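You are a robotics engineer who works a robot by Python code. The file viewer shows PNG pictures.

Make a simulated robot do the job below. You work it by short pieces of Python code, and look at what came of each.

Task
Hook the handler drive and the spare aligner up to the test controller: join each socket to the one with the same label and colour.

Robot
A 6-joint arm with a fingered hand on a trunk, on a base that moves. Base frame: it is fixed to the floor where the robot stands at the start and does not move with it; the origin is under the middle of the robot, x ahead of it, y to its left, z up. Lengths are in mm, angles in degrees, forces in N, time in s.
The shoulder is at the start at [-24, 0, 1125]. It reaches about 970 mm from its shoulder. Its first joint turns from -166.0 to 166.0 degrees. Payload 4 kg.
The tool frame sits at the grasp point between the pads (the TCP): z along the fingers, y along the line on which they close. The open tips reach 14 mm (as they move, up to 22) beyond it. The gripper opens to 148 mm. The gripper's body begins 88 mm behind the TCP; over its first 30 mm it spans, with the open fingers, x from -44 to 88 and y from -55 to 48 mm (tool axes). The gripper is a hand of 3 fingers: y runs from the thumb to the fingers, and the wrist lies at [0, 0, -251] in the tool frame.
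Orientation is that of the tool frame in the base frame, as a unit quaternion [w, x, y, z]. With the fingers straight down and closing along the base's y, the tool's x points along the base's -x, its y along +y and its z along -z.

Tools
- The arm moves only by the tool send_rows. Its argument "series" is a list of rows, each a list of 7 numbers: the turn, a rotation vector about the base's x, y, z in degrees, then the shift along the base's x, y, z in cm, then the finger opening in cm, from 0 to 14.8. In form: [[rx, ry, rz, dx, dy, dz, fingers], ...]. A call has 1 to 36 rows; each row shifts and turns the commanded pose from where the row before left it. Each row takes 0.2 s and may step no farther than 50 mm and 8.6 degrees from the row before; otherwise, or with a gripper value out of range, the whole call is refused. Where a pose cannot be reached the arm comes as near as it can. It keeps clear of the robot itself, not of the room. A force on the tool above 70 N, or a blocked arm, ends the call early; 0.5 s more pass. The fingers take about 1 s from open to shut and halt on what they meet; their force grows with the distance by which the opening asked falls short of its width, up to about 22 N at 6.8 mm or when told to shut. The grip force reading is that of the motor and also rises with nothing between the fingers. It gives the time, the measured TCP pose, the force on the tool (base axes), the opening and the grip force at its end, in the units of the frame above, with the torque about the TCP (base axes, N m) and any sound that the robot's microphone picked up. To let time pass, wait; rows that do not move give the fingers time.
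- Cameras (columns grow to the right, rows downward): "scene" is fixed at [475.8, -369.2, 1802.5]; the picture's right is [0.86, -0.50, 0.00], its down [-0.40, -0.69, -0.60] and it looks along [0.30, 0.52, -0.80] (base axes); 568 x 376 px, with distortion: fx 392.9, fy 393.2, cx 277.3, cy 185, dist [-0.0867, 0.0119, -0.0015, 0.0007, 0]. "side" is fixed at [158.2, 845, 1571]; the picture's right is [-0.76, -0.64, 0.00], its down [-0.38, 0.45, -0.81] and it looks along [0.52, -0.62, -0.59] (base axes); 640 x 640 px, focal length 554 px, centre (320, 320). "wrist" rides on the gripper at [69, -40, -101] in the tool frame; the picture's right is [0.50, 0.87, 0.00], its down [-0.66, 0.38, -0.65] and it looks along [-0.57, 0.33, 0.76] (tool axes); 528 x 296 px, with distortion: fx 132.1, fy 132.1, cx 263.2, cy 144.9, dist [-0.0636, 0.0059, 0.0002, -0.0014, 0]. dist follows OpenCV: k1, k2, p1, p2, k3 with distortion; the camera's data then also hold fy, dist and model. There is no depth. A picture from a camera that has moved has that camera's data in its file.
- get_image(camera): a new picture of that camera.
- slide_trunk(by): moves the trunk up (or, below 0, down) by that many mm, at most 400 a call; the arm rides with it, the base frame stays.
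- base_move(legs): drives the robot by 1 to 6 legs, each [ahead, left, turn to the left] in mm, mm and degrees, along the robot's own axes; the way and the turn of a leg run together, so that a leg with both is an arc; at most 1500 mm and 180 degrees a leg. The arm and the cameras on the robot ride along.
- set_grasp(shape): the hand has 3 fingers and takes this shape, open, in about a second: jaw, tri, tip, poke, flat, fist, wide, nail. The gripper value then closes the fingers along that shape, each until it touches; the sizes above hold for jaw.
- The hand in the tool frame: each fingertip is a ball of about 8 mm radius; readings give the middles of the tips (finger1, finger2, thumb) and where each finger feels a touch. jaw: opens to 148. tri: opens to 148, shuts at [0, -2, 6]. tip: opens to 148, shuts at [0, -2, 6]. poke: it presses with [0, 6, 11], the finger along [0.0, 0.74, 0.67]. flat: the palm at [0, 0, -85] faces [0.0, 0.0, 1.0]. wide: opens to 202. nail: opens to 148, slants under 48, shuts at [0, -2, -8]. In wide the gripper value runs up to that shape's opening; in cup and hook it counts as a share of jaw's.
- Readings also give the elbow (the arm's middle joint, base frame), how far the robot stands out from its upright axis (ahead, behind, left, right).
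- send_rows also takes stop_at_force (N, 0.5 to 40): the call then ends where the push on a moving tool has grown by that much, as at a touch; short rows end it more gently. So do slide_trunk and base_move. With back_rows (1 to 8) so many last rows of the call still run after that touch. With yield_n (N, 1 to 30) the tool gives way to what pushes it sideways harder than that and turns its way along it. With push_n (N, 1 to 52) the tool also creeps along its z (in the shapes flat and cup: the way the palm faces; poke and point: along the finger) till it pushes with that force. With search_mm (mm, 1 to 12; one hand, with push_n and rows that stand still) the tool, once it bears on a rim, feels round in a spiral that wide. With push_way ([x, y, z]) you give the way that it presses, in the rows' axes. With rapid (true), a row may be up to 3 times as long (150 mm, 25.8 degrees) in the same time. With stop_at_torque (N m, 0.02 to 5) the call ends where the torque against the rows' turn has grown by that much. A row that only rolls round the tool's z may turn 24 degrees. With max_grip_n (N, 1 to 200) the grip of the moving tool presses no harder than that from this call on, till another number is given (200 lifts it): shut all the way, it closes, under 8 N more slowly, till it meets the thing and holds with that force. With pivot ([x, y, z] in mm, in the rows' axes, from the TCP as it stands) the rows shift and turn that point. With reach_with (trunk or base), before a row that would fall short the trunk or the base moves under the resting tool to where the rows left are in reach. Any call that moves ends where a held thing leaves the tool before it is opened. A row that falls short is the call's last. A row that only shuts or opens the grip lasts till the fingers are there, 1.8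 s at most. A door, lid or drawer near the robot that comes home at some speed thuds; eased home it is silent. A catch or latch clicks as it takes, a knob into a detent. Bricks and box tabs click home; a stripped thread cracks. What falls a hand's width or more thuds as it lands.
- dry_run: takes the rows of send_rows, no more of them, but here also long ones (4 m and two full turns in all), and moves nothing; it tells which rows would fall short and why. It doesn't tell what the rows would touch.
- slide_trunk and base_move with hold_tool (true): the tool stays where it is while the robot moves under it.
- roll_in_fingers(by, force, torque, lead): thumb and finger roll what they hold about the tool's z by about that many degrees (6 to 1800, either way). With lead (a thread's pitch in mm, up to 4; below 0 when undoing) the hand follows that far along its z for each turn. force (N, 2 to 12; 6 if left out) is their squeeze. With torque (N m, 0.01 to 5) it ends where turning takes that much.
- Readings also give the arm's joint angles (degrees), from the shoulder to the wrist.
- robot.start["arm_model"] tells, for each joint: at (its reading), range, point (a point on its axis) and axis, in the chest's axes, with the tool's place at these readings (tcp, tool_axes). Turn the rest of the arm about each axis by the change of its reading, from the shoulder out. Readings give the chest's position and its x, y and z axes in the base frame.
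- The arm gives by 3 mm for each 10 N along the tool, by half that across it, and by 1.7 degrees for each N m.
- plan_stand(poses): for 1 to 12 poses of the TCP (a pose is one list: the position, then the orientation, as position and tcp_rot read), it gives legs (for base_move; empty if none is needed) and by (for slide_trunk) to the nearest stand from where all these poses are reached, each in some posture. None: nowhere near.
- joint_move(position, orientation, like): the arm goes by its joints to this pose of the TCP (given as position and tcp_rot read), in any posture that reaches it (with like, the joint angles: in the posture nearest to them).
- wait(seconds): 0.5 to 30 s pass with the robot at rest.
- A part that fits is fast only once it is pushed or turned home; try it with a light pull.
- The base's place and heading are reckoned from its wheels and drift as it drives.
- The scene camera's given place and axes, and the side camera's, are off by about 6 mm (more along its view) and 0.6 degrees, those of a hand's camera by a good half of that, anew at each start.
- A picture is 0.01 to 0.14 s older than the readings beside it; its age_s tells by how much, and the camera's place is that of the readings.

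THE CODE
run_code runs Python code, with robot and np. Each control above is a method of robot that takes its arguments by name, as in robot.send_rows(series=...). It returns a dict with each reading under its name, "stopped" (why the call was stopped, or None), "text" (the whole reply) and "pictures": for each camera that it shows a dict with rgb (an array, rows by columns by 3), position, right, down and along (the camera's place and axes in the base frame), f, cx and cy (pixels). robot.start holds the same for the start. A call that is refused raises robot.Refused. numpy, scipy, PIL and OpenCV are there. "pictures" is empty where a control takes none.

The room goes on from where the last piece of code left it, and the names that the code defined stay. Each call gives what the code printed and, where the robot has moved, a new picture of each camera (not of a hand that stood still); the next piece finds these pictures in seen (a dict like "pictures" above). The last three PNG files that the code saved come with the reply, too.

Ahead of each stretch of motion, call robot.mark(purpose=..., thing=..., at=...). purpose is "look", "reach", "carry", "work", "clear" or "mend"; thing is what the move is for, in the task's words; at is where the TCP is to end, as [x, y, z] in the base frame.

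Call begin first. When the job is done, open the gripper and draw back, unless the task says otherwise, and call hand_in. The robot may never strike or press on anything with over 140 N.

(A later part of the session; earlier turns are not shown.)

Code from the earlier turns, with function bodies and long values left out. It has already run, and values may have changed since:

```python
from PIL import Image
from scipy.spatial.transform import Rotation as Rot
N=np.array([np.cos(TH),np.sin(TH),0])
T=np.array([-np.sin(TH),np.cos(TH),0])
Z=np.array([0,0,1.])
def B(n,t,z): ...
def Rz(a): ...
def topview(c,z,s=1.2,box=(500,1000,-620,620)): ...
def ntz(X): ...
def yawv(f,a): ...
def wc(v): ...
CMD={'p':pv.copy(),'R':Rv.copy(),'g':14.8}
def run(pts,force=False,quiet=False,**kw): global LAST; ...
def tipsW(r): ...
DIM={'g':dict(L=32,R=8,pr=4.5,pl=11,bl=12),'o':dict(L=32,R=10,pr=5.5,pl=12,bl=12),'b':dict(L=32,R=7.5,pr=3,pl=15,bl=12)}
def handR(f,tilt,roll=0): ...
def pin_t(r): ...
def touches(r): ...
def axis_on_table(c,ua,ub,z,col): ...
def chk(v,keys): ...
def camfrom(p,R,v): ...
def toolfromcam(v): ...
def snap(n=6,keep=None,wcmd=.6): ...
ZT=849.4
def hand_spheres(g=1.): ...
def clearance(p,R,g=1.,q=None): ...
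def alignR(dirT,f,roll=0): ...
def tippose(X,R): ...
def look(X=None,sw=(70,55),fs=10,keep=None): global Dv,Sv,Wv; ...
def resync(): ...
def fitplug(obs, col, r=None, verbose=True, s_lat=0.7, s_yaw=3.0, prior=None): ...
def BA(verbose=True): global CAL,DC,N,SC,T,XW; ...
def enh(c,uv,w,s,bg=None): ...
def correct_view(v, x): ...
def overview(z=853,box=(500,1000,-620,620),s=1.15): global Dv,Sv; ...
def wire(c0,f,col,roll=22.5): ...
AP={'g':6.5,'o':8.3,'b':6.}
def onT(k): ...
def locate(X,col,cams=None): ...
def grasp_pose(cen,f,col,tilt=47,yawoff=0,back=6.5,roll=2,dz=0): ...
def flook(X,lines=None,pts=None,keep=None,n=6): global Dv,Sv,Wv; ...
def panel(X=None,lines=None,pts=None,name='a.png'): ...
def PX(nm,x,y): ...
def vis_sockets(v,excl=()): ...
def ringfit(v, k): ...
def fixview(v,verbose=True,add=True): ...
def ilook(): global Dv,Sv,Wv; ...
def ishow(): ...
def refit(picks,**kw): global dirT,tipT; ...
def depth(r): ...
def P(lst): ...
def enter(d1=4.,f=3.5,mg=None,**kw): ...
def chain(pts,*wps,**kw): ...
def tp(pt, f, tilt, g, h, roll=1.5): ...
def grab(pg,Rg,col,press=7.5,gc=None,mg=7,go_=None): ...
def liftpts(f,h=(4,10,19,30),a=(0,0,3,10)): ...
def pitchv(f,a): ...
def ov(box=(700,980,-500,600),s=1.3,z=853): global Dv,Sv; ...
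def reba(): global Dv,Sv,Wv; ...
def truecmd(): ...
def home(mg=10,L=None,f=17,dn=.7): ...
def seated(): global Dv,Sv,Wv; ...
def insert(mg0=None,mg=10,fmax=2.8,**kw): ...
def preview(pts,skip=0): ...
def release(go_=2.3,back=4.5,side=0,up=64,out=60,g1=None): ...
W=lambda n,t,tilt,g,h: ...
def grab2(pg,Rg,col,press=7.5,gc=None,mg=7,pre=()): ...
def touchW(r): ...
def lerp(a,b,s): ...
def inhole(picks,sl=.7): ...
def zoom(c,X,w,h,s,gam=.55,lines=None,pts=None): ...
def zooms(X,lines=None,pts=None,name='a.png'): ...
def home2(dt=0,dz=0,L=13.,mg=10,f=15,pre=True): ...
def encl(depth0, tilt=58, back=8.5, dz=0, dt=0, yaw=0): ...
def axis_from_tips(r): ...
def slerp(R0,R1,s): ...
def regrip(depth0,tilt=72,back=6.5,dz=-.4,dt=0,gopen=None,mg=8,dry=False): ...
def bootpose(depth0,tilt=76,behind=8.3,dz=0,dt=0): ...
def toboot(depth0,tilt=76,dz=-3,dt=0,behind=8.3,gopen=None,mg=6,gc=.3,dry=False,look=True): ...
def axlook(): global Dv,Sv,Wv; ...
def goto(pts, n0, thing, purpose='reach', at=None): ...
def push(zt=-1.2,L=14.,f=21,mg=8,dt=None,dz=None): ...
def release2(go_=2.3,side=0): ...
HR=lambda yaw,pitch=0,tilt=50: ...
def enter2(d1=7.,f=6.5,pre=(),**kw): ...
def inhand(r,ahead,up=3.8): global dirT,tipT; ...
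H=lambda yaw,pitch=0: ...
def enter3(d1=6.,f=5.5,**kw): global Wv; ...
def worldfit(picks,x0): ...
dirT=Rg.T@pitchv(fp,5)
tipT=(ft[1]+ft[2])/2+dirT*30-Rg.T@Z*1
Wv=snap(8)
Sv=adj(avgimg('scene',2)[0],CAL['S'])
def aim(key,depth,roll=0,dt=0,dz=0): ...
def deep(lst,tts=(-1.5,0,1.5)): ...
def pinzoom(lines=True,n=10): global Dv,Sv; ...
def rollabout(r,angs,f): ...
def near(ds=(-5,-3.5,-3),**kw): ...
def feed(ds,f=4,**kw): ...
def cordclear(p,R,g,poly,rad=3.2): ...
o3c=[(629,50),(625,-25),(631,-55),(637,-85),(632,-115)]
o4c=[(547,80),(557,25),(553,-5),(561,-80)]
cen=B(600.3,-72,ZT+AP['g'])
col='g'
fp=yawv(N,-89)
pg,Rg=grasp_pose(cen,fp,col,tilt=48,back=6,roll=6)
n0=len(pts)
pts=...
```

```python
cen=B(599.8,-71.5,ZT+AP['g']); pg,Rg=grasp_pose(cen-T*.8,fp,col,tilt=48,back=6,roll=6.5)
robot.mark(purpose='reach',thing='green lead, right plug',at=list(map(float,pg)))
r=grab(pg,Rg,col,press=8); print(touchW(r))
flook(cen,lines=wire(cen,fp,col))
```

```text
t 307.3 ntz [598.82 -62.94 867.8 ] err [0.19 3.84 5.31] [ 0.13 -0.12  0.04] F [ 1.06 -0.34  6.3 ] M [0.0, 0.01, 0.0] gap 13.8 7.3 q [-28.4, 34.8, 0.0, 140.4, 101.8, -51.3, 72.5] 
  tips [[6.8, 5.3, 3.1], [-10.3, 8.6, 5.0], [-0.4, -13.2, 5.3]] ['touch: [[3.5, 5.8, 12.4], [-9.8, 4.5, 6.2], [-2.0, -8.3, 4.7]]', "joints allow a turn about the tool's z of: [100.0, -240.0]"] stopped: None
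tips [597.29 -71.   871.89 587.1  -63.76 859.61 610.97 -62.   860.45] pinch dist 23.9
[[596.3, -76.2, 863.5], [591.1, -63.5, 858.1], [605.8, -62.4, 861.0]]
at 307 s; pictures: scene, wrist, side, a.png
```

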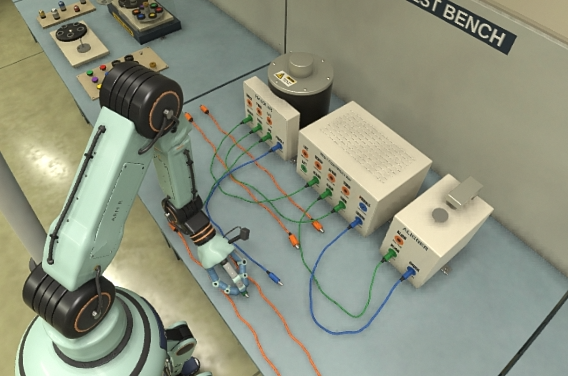

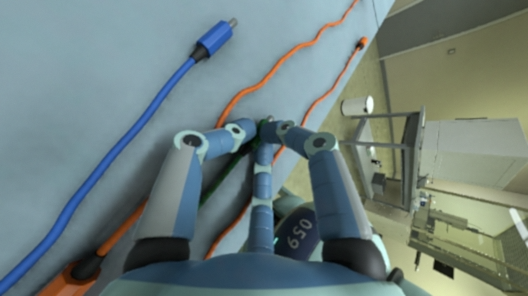

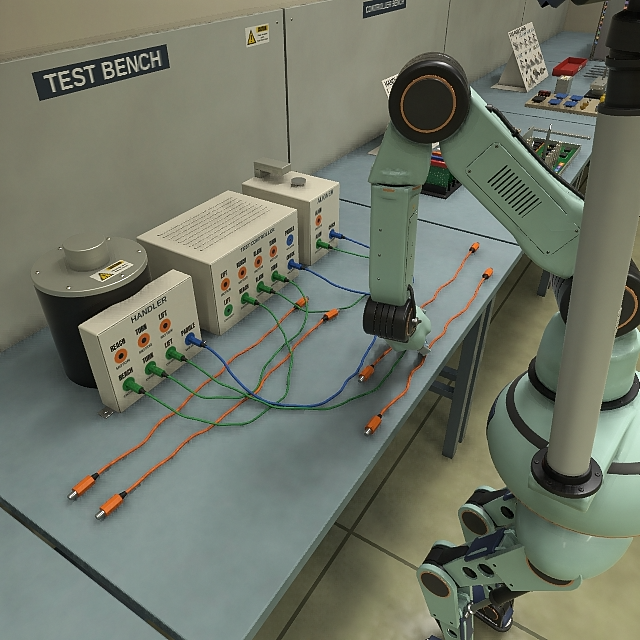

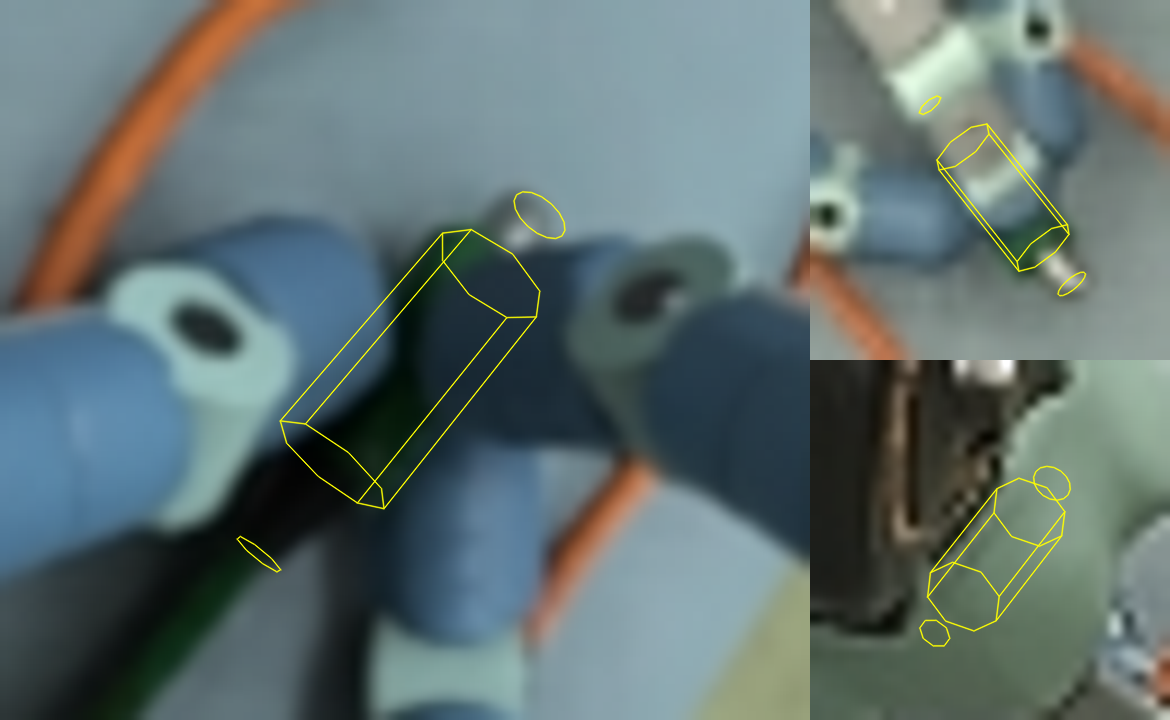

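```python
box=(570,700,-170,50)
Image.fromarray(np.vstack([topview(wc(Wv),ZT+3,4,box),topview(Sv,ZT+3,4,box)])).save('c.png')
```

```text
at 307 s; pictures: c.png
```

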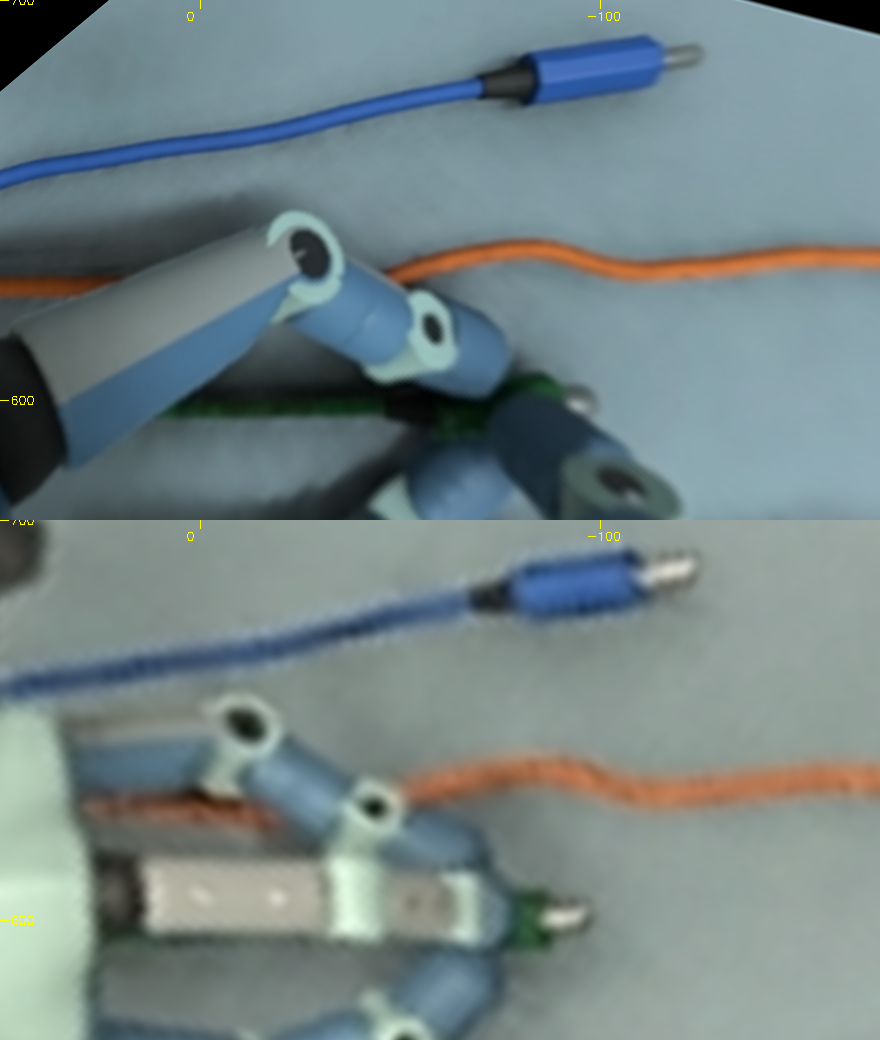

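```python
def seat(r,target,yaw,press=10.5,h=17):
    # carry the held plug low onto a cord that runs along it, and press it deeper into the pinch
    ft=np.array(r['fingertips']); mid=(ft[1]+ft[2])/2; g=CMD['g']
    p0,R0=CMD['p'].copy(),CMD['R'].copy(); now=Wv['p']+Wv['R']@mid
    Q=Rz(yaw); m0=p0+R0@mid; d=target-now; d[2]=0
    pose=lambda s,z:(m0+d*s+Z*z-Rz(yaw*s)@R0@mid,Rz(yaw*s)@R0,g)
    e=8-press
    return [pose(0,4),pose(0,10),pose(.15,h-1),pose(.5,h+1),pose(.88,h),pose(1,12),pose(1,7),pose(1,3),pose(1,e+1),pose(1,e),pose(1,e)]
pts=seat(r,B(635,-64,860),8,press=10.5)
robot.mark(purpose='reach',thing='green lead, right plug',at=list(map(float,pts[-1][0])))
r=run(pts); ft=np.array(r['fingertips']); print('tips',ntz(tipsW(r)).ravel(),'pinch dist',np.linalg.norm(ft[1]-ft[2]).round(1)); print(touchW(r))
fp=yawv(N,-81); cen=B(636,-72,ZT+AP['g']+5); flook(cen,lines=wire(cen,fp,col))
```

```text
t 310.0 ntz [636.92 -63.15 866.2 ] err [2.13 1.86 6.21] [-0.22 -0.21 -0.15] F [ 3.56  0.23 15.1 ] M [-0.14, -0.14, 0.03] gap 15.8 6.8 q [-27.3, 35.3, 0.0, 138.7, 94.1, -51.9, 70.3] 
  tips [[13.7, 5.8, 5.7], [-8.9, 9.4, 4.1], [-0.4, -13.2, 5.3]] ['touch: [[10.6, 6.9, 13.0], [-6.9, 5.0, 3.3], [-2.7, -9.7, 8.1]]', "joints allow a turn about the tool's z of: [100.0, -240.0]"] stopped: None
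tips [640.07 -76.91 873.59 625.3  -66.04 859.8  648.84 -60.61 858.84] pinch dist 24.2
[[639.0, -81.2, 866.9], [629.9, -64.4, 860.5], [645.3, -63.1, 856.3]]
at 310 s; pictures: scene, wrist, side, a.png
```

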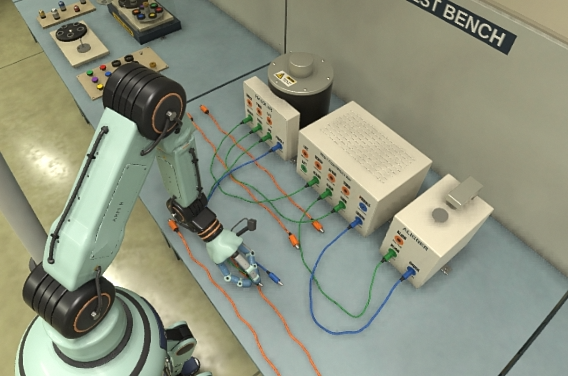

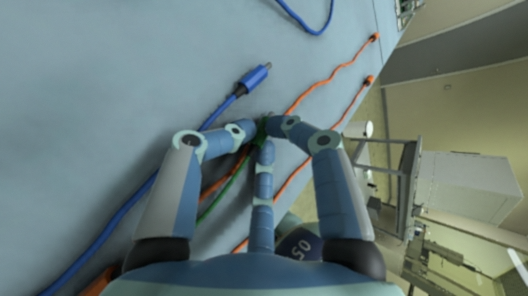

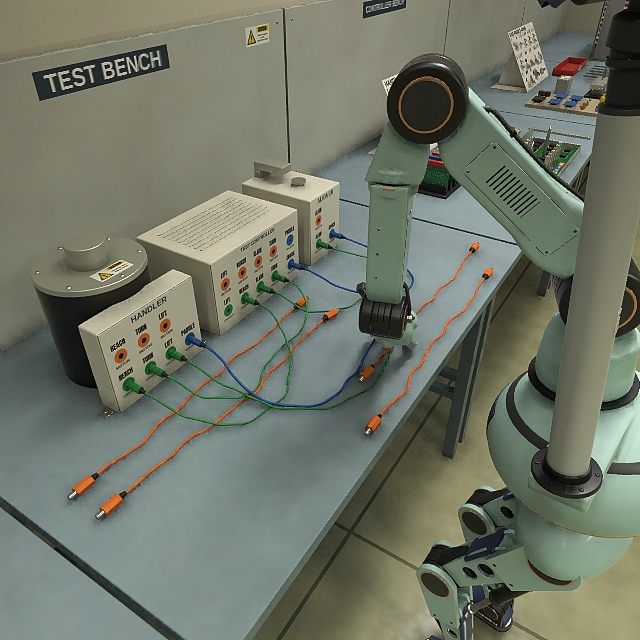

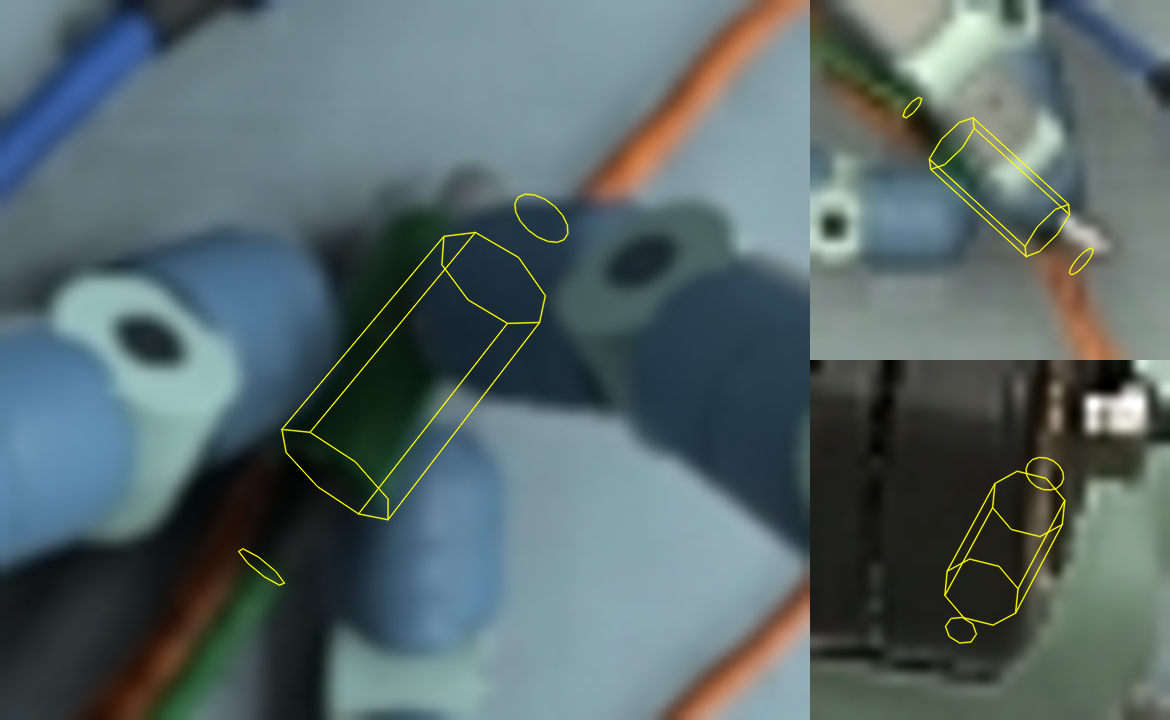

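```python
key='C_LIFT_g'; Rg=CMD['R'].copy(); fp=yawv(N,-77)
inhand(r,32,up=0.5); g=CMD['g']
Rt=alignR(dirT,N); pt=tippose(XW[key]-N*11,Rt)
pts=liftpts(fp,h=(5,12,22),a=(0,0,0))
pts=chain(pts,(B(660,-35,965),alignR(dirT,pitchv(yawv(N,-70),12),3),g),(B(735,45,1035),alignR(dirT,pitchv(yawv(N,-40),14)),g),(B(835,105,1000),alignR(dirT,pitchv(yawv(N,-8),8)),g),(pt-N*28+Z*14,Rt,g),(pt,Rt,g),step=32,astep=6)
preview(pts)
r=goto(pts,0,'green lead to controller LIFT','carry'); ilook()
```

```text
rows 24 ok True dq 7 qmin [-42.  17. 116.  33. -67.  36.] qmax [-22.  35. 140. 103. -30.  71.] box (19.3, 'C', 5) end ((19.3, 'C', 5), (36.5, 9)) table (-4.1, 9)
t 315.3 ntz [909.52 112.85 904.2 ] err [ 0.36  2.24 -0.3 ] [-0.21  0.26 -0.05] F [ 0.5   0.74 -1.  ] M [-0.02, -0.02, 0.04] gap 14.3 4.5 q [-22.6, 35.0, 0.0, 116.1, 34.3, -29.8, 40.2] 
  tips [[10.8, 5.5, 4.0], [-10.8, 7.9, 4.5], [-0.3, -14.5, 5.8]] ['touch: [-, [-9.2, 3.5, 4.6], [-2.7, -9.5, 6.0]]', "joints allow a turn about the tool's z of: [130.0, -210.0]"] stopped: None
C_LIFT_o [-0.54  0.89] 13.5 48; C_REACH_o [-0.72  0.72] 13.8 36; C_ALIGN_o [-0.64  0.15] 14.9 25; C_LIFT_g [-0.92  0.48] 13.7 33; 
 true-cmd [-0.02  0.99 -1.12] rot [ 0.    0.04 -0.02] rms 0.88
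tip-socket [-11.03   1.    -1.18] dir [ 1.  0. -0.]
at 315 s; pictures: scene, wrist, side, a.png, b.png
```

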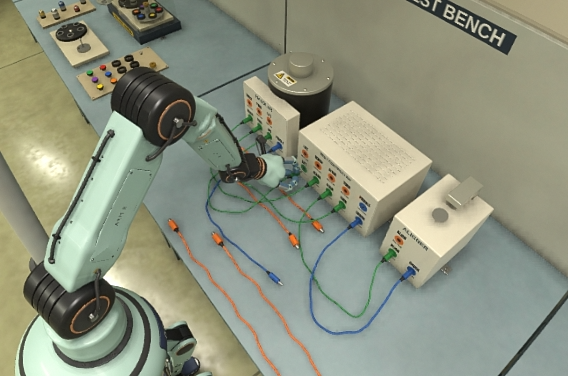

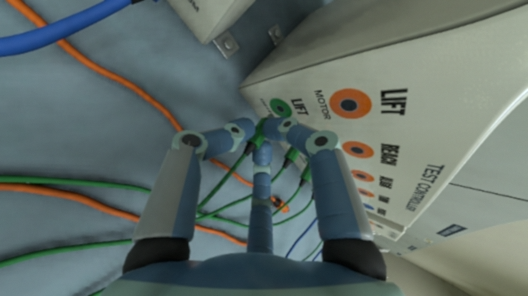

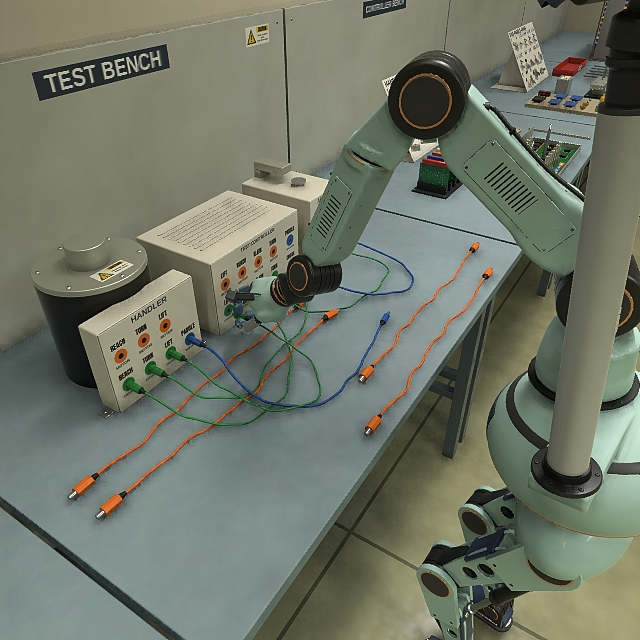

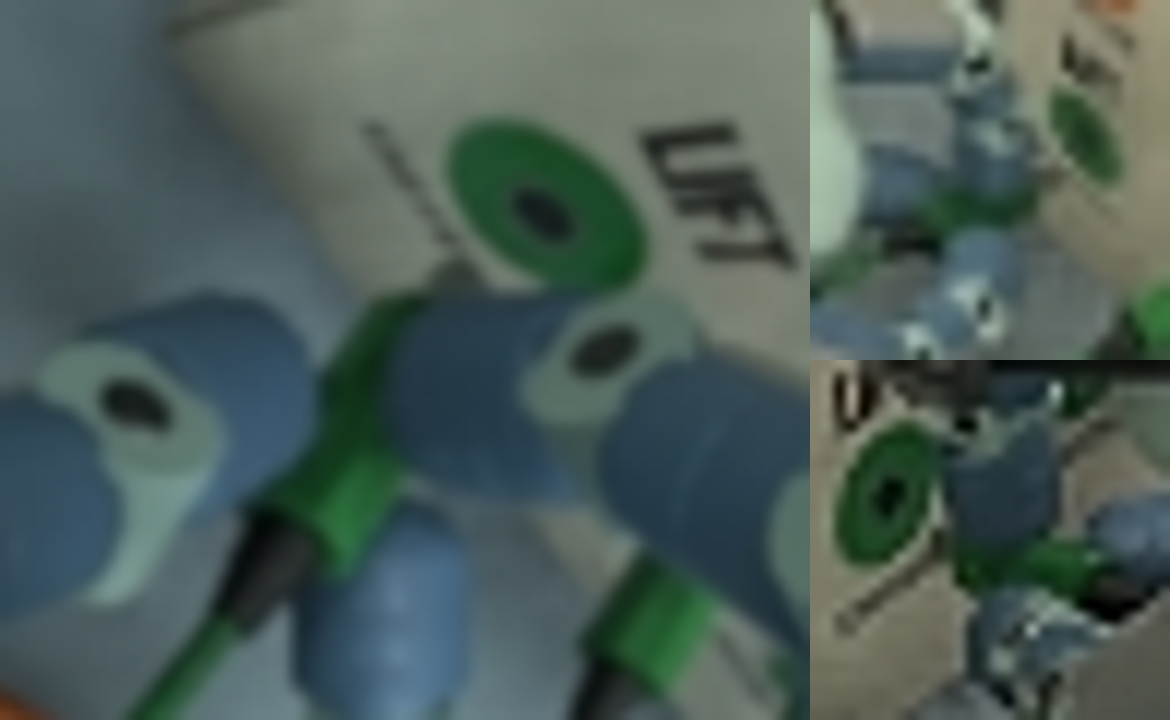

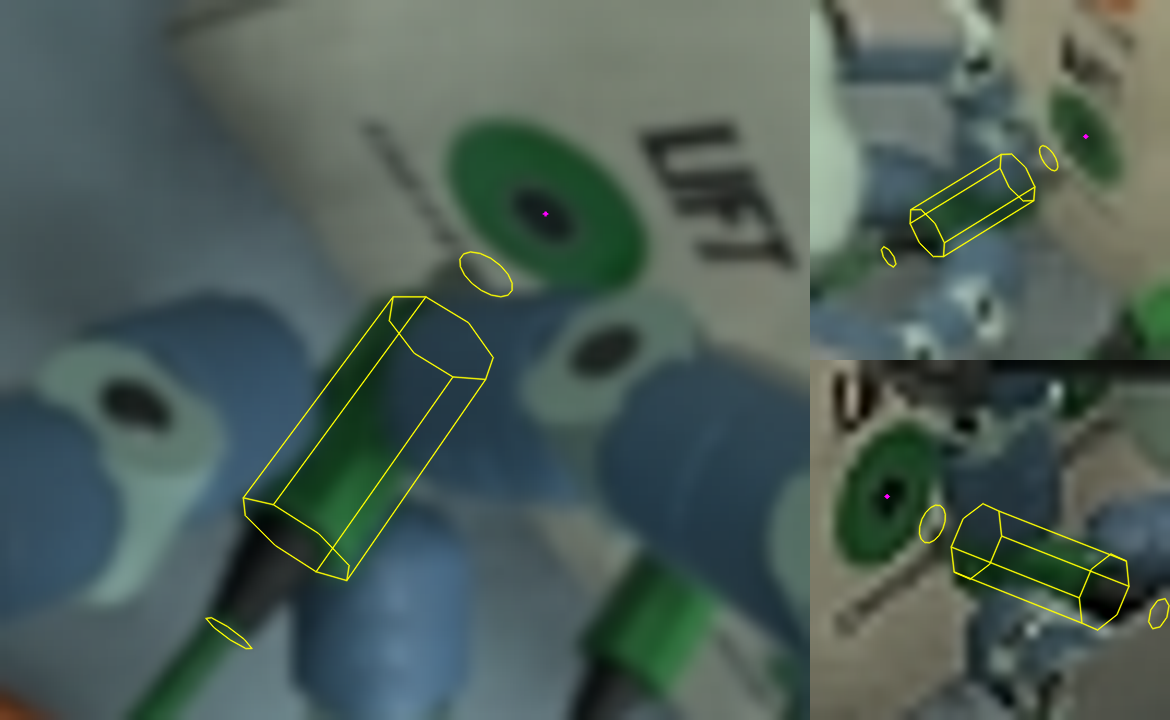

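```python
refit(P([('W',50.5,230,626,.3),('W',38.5,291,537,.4),('W',0,458,278,.3),('S',50.5,882,255,.6),('S',38.5,930,232,.7),('S',0,1052,182,.7),('D',38.5,1100,590,1.)]))
ishow()
```

```text
tip [10.9   5.3  32.24] tilt 55.2 yaw -2.2 pinch behind tip 32.8 lat -0.5 up 0.2 res [-0.1  0.4 -0.  -0.9 -0.1  0.3  0.7 -0.6 -0.5 -0.  -0.4 -1.2  0.1  0.4 -0.7 -0.3 -0.2] 
 world tip [941.25 110.23 890.99] dir [ 0.99 -0.03 -0.12]
tip-socket [-11.08   0.37  -6.17]
tip-socket [-11.08   0.37  -6.17] dir [ 0.99 -0.03 -0.12]
at 315 s; pictures: a.png, b.png
```

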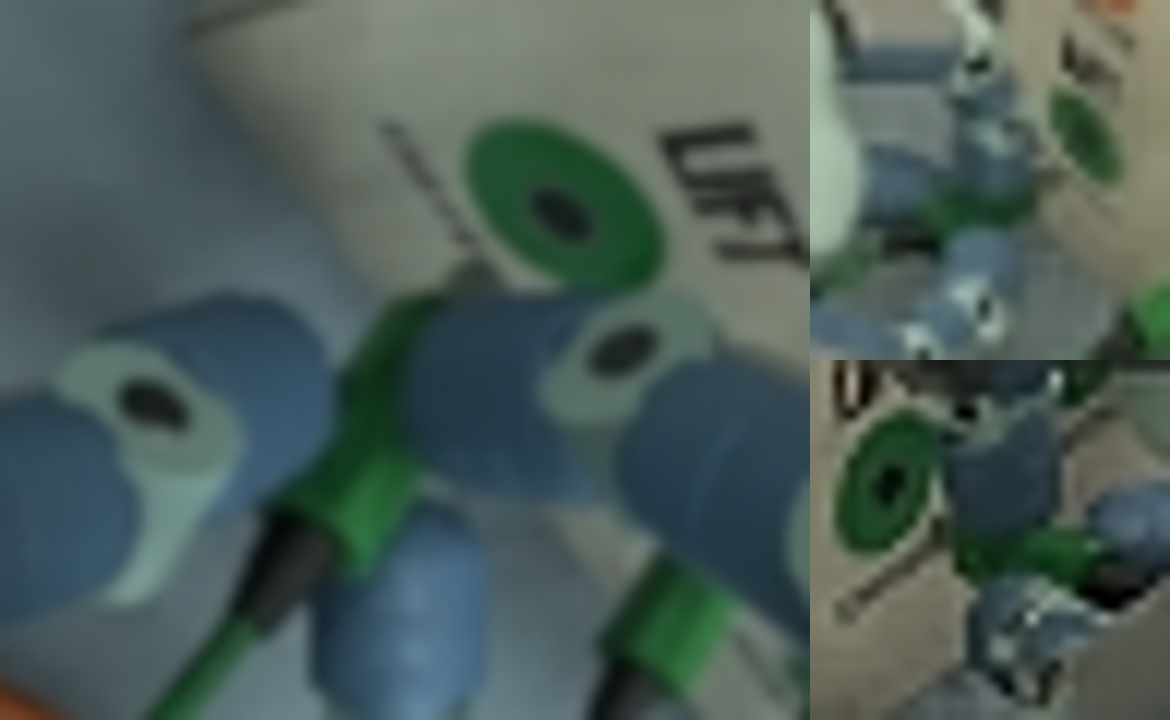

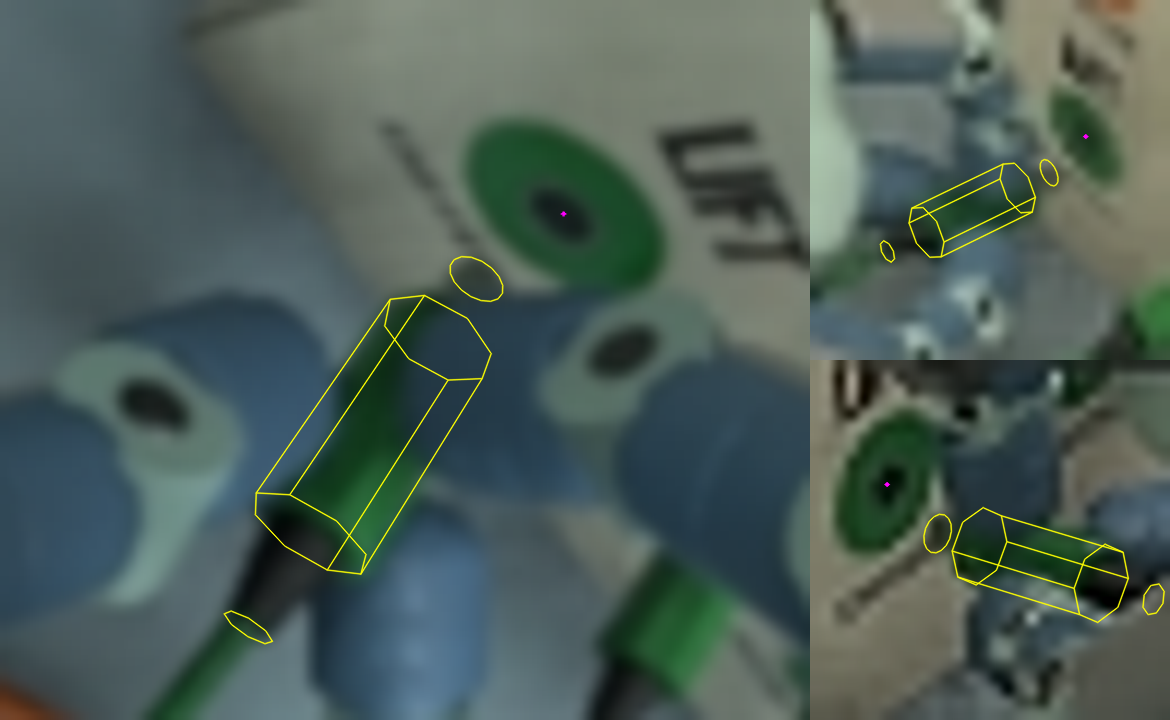

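```python
def near(ds=(-5,-3.5,-3),**kw):
    truecmd(); g=CMD['g']
    robot.mark(purpose='work',thing='plug into '+key,at=list(map(float,aim(key,DIM[col]['pl'])[0])))
    pts=[aim(key,d,**kw)+(g,) for d in ds]
    if np.degrees(Rot.from_matrix(pts[0][1]@CMD['R'].T).magnitude())>4: pts=[((pts[0][0]+CMD['p'])/2,slerp(CMD['R'],pts[0][1],.5),g)]+pts
    r=run(pts); ilook(); pinzoom(); return r
r=near((-6,-3.2))
```

```text
t 316.2 ntz [916.43 110.22 908.6 ] err [ 0.69 -0.07  2.97] [ 0.17 -0.04 -0.31] F [0.72 0.11 0.1 ] M [-0.02, -0.03, 0.0] gap 14.2 4.7 q [-22.0, 36.8, 0.0, 118.3, 24.7, -39.4, 48.1] 
  tips [[9.7, 5.1, 4.1], [-11.5, 9.4, 4.7], [-0.3, -14.5, 5.8]] ['touch: [[4.2, 1.7, 8.2], [-9.2, 3.0, 4.8], [-2.7, -8.4, 6.2]]', "joints allow a turn about the tool's z of: [120.0, -220.0]"] stopped: None
C_LIFT_o [ 0.3 -0.9] 13.4 48; C_REACH_o [ 0.39 -1.14] 13.9 28; C_ALIGN_o [ 0.75 -2.85] 15.7 20; C_LIFT_g [-0.24 -0.96] 13.6 27; 
 true-cmd [-0.19 -0.2   2.  ] rot [-0.02  0.09 -0.  ] rms 1.67
tip-socket [-3.38 -0.24  2.06] dir [ 1. -0.  0.]
at 316 s; pictures: scene, wrist, side, b.png, a.png
```

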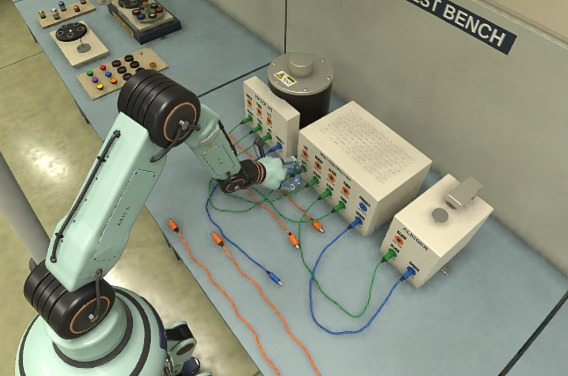

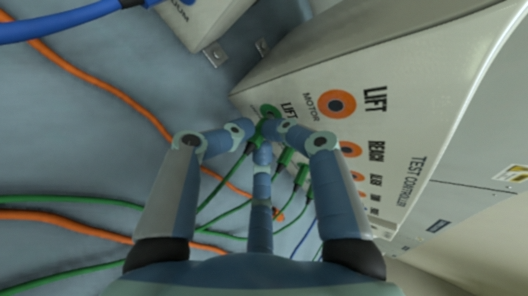

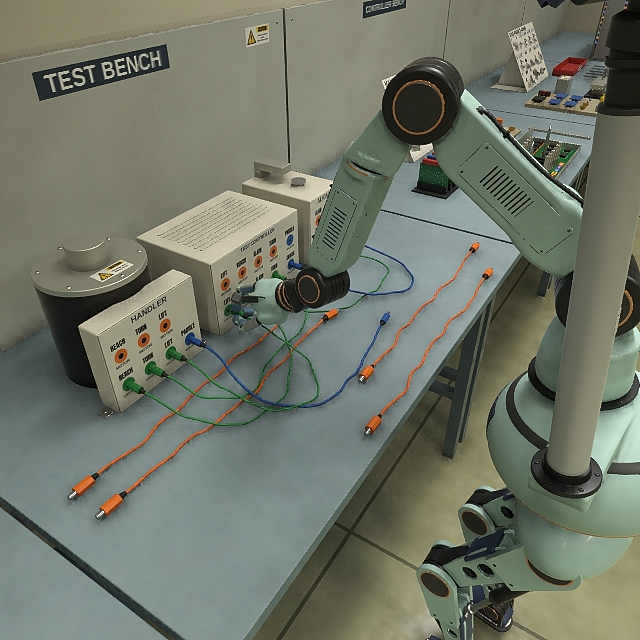

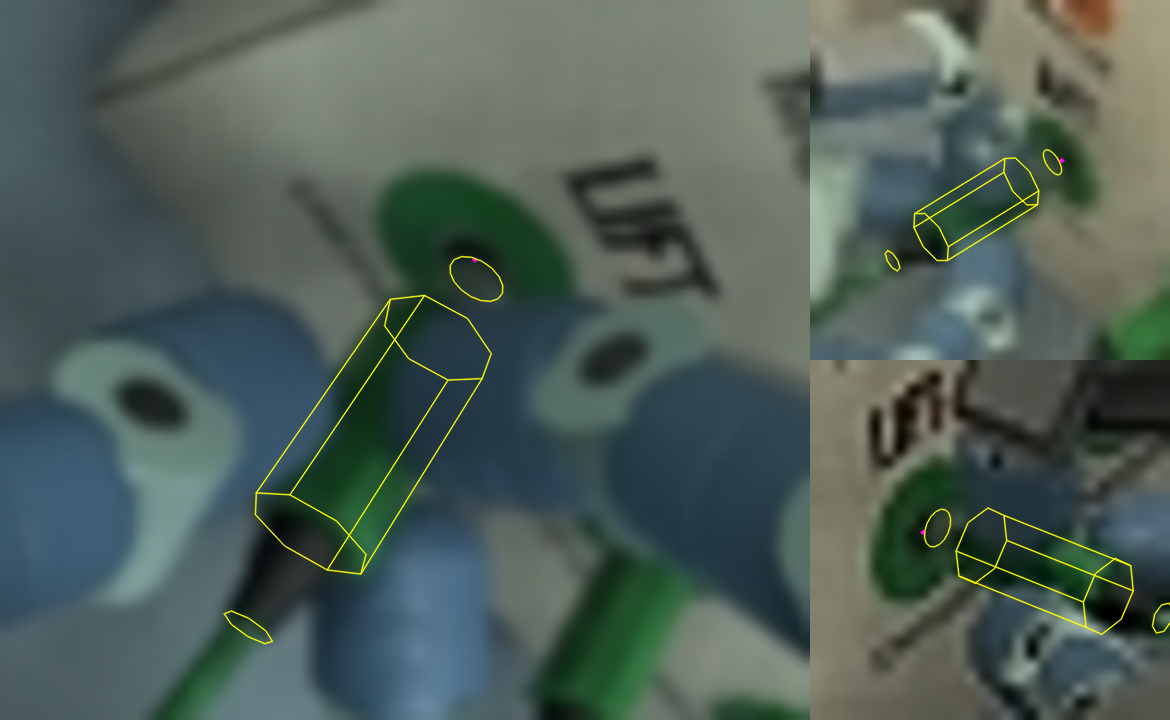

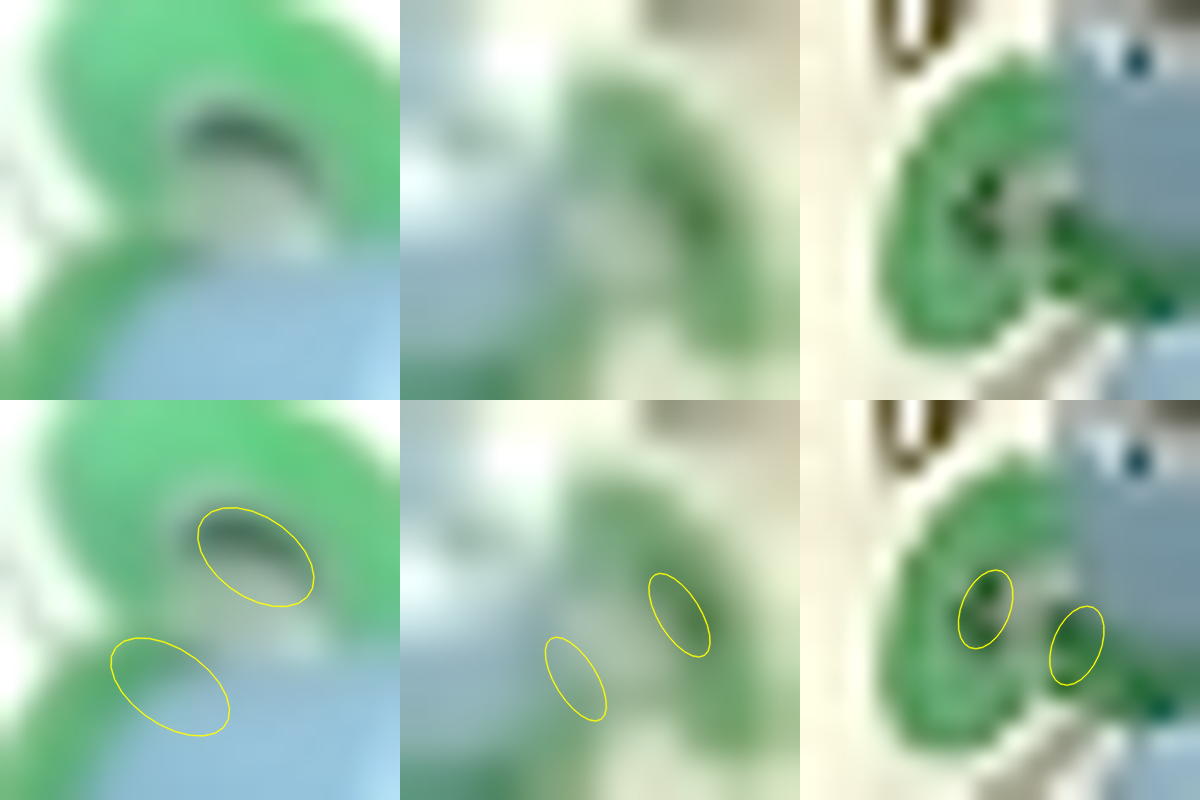

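```python
r=feed((-2.8,-1.4,.2,1.8,3.4,5,6.5,7.5,7.5),f=5.5,dz=0)
```

```text
t 318.4 ntz [921.67 111.65 908.7 ] err [-4.78  1.36  3.07] [ 0.17 -0.04 -0.31] F [-2.21  0.8   0.3 ] M [0.0, -0.05, 0.02] gap 15.4 7.2 q [-21.8, 37.4, 0.0, 117.0, 24.7, -38.8, 47.8] 
  tips [[9.8, 4.5, 3.5], [-11.5, 9.4, 4.7], [-0.5, -13.9, 5.3]] ['touch: [[5.5, 5.0, 10.7], [-8.7, 4.6, 4.3], [-1.7, -8.7, 5.0]]', "joints allow a turn about the tool's z of: [120.0, -220.0]", "stopped in row 8: the force on the tool changed by as much as was asked; the commanded pose now lies on the row's line, as far along as the tool got"] stopped: stopped in row 8: the force on the tool changed by as much as was asked; the commanded pose now lies on the row's line, as far along as the tool got

 true-cmd [ 0.37 -0.31  0.7 ] rot [-0.01  0.03 -0.01] rms 0.56
hand says [ 3.1  -0.33  0.73]
at 318 s; pictures: scene, wrist, side, a.png
```

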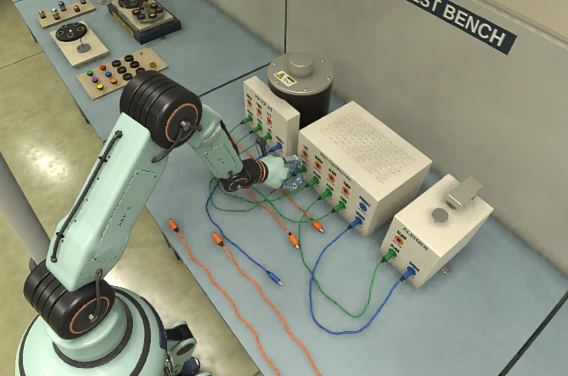

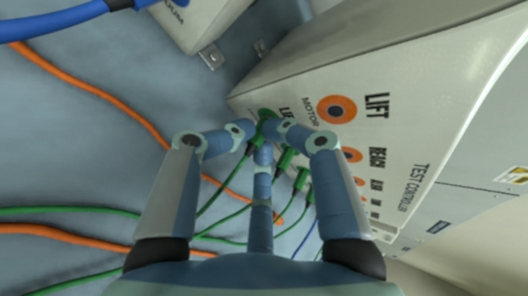

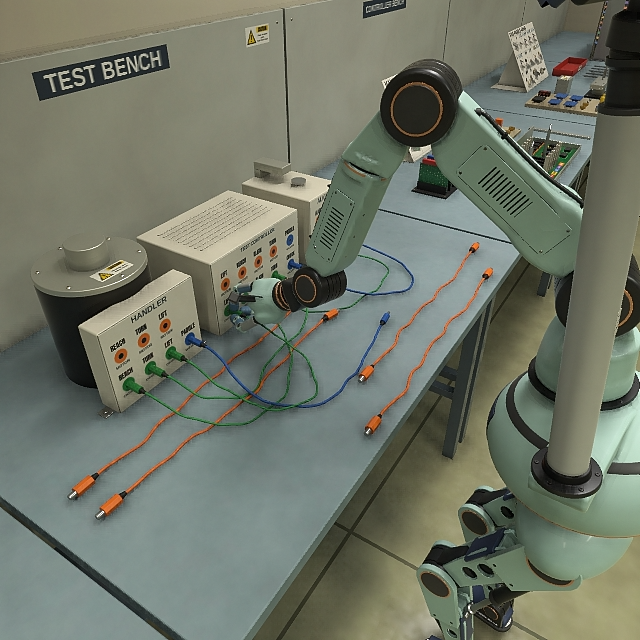

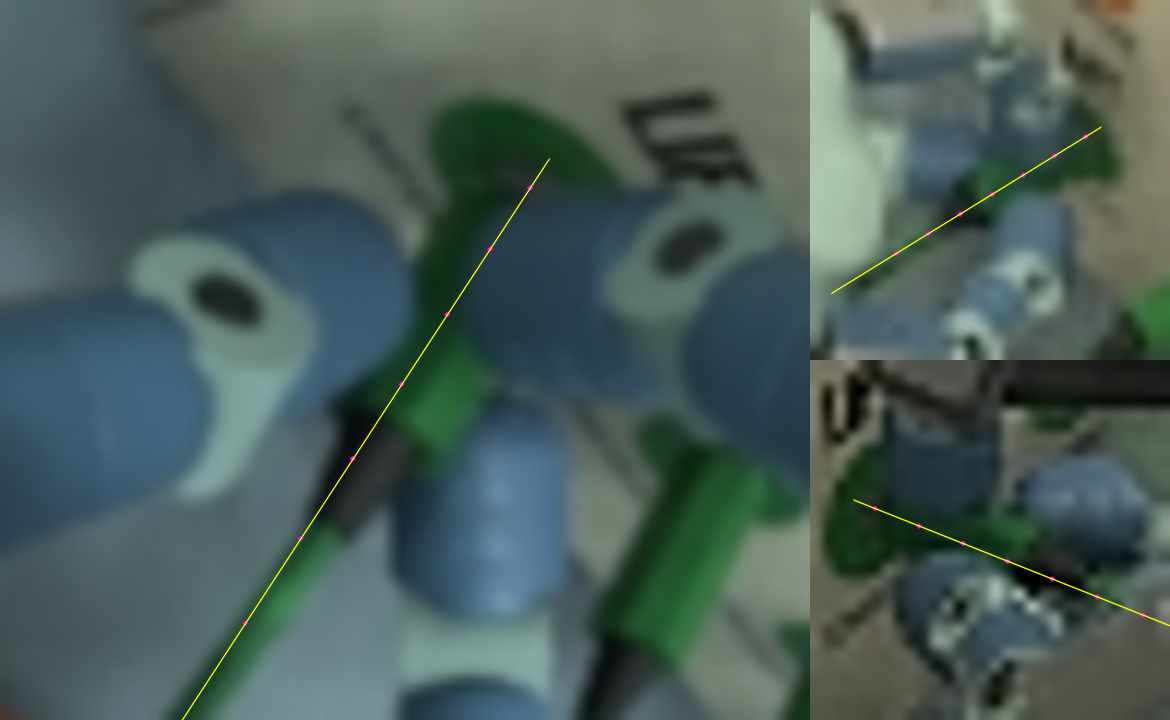

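```python
deep([('W',50.5,329,528,.3),('W',38.5,383,428,.4),('S',50.5,935,222,.7),('S',38.5,977,197,.7),('D',50.5,1085,588,1.),('D',38.5,1030,563,1.)])
```

```text
rear t -1.5 depth 3.1 rear z 0.9 [-0.2 -0.5  0.7  0.8  0.6  0.9  0.1  1.   0.4 -0.4  0.4  0.1]
rear t 0 depth 2.3 rear z 2.9 [-0.4 -0.6  0.6  0.7 -0.1  0.  -0.6  0.4  0.2 -0.7  0.3 -0.1]
rear t 1.5 depth 1.3 rear z 4.9 [-0.5 -0.7  0.5  0.7 -0.8 -0.9 -1.2 -0.2 -0.1 -1.   0.2 -0.4]
at 318 s; pictures: none, as the robot has not moved
```

```python
p0=CMD['p'].copy(); g=CMD['g']
r=run([(p0+N*d-Z*z,CMD['R'],g) for d,z in ((.6,1),(2,1.6),(3.4,1.6),(4.4,1.6))]); axlook(); print('hand says',ntz(Wv['p']+Wv['R']@tipT-XW[key]))
```

```text
t 319.5 ntz [924.66 112.16 906.5 ] err [-1.41  1.87  2.47] [ 0.17 -0.04 -0.31] F [-7.61 -0.3   2.8 ] M [0.02, -0.06, 0.0] gap 14.5 7.4 q [-21.8, 37.9, 0.0, 116.4, 24.8, -38.7, 47.6] 
  tips [[10.0, 4.2, 4.2], [-11.5, 9.4, 4.7], [-0.3, -13.7, 5.1]] ['touch: [[5.5, 5.9, 11.8], [-9.4, 4.8, 5.1], [-3.8, -8.8, 6.3]]', "joints allow a turn about the tool's z of: [120.0, -220.0]"] stopped: None

 true-cmd [-1.61 -0.09  0.35] rot [-0.05  0.02  0.  ] rms 1.03
hand says [ 5.52 -0.1  -1.19]
at 320 s; pictures: scene, wrist, side, a.png
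```

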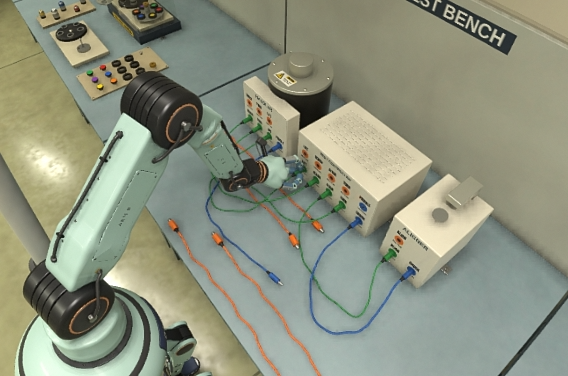

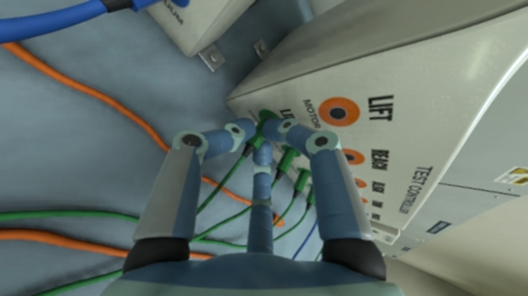

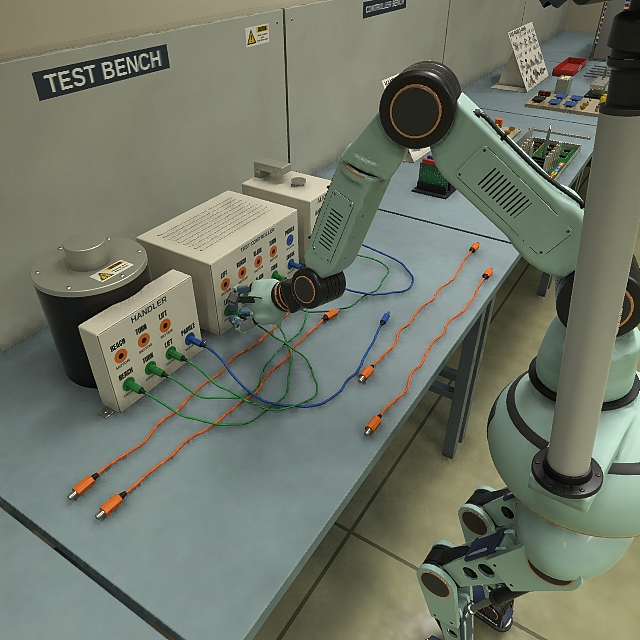

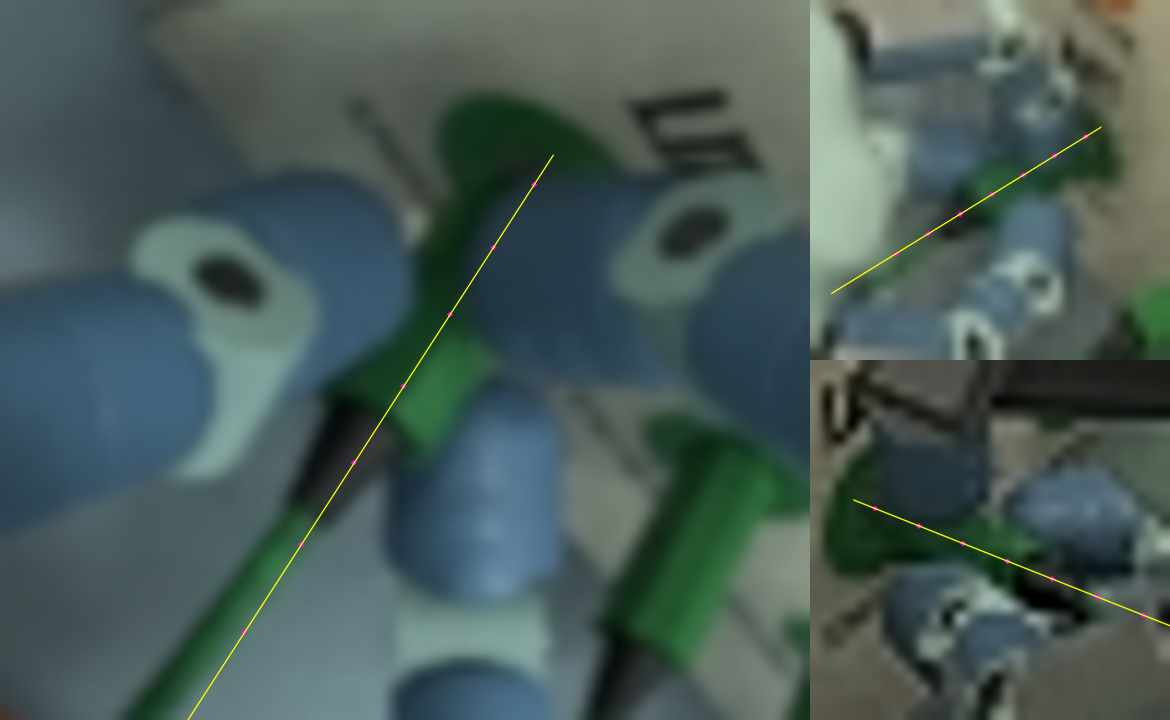

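```python
r=toboot(4.1,dz=-1.5,dt=0,mg=5.5)
```

```text
shift [-18.2   -0.34  -6.56]
True 12.375298213205 [-22.  49. 122.  15. -75.  57.] ((25.2, 'C', 5), (22.5, 11))
t 322.3 ntz [906.33 111.66 899.7 ] err [0.08 1.8  1.88] [0.03 0.17 0.05] F [-1.83 -0.87 -0.6 ] M [0.0, 0.01, -0.05] gap 10.6 5.8 q [-21.8, 48.8, 0.0, 121.9, 15.0, -74.2, 56.6] 
  tips [[10.5, 6.5, 5.3], [-10.4, 4.9, 4.8], [-0.3, -10.3, 4.7]] ['mean force: [-0.7, -0.36, 0.51]', 'touch: [[6.1, 3.0, 6.7], [-5.4, 2.7, 8.0], [-1.0, -5.1, 7.5]]', "joints allow a turn about the tool's z of: [110.0, -220.0]"] stopped: None
[[914.5, 112.1, 904.6], [913.3, 106.6, 894.5], [912.8, 115.6, 894.6]]

 true-cmd [ 1.06  0.48 -0.25] rot [-0.    0.01 -0.04] rms 1.1
tips [[-36.9, 0.1, 11.1], [-41.9, -9.0, -7.1], [-41.8, 9.3, -6.0]] circumcentre t,z [-0.2 -0.1] radius 11.2
at 322 s; pictures: scene, wrist, side, a.png
```

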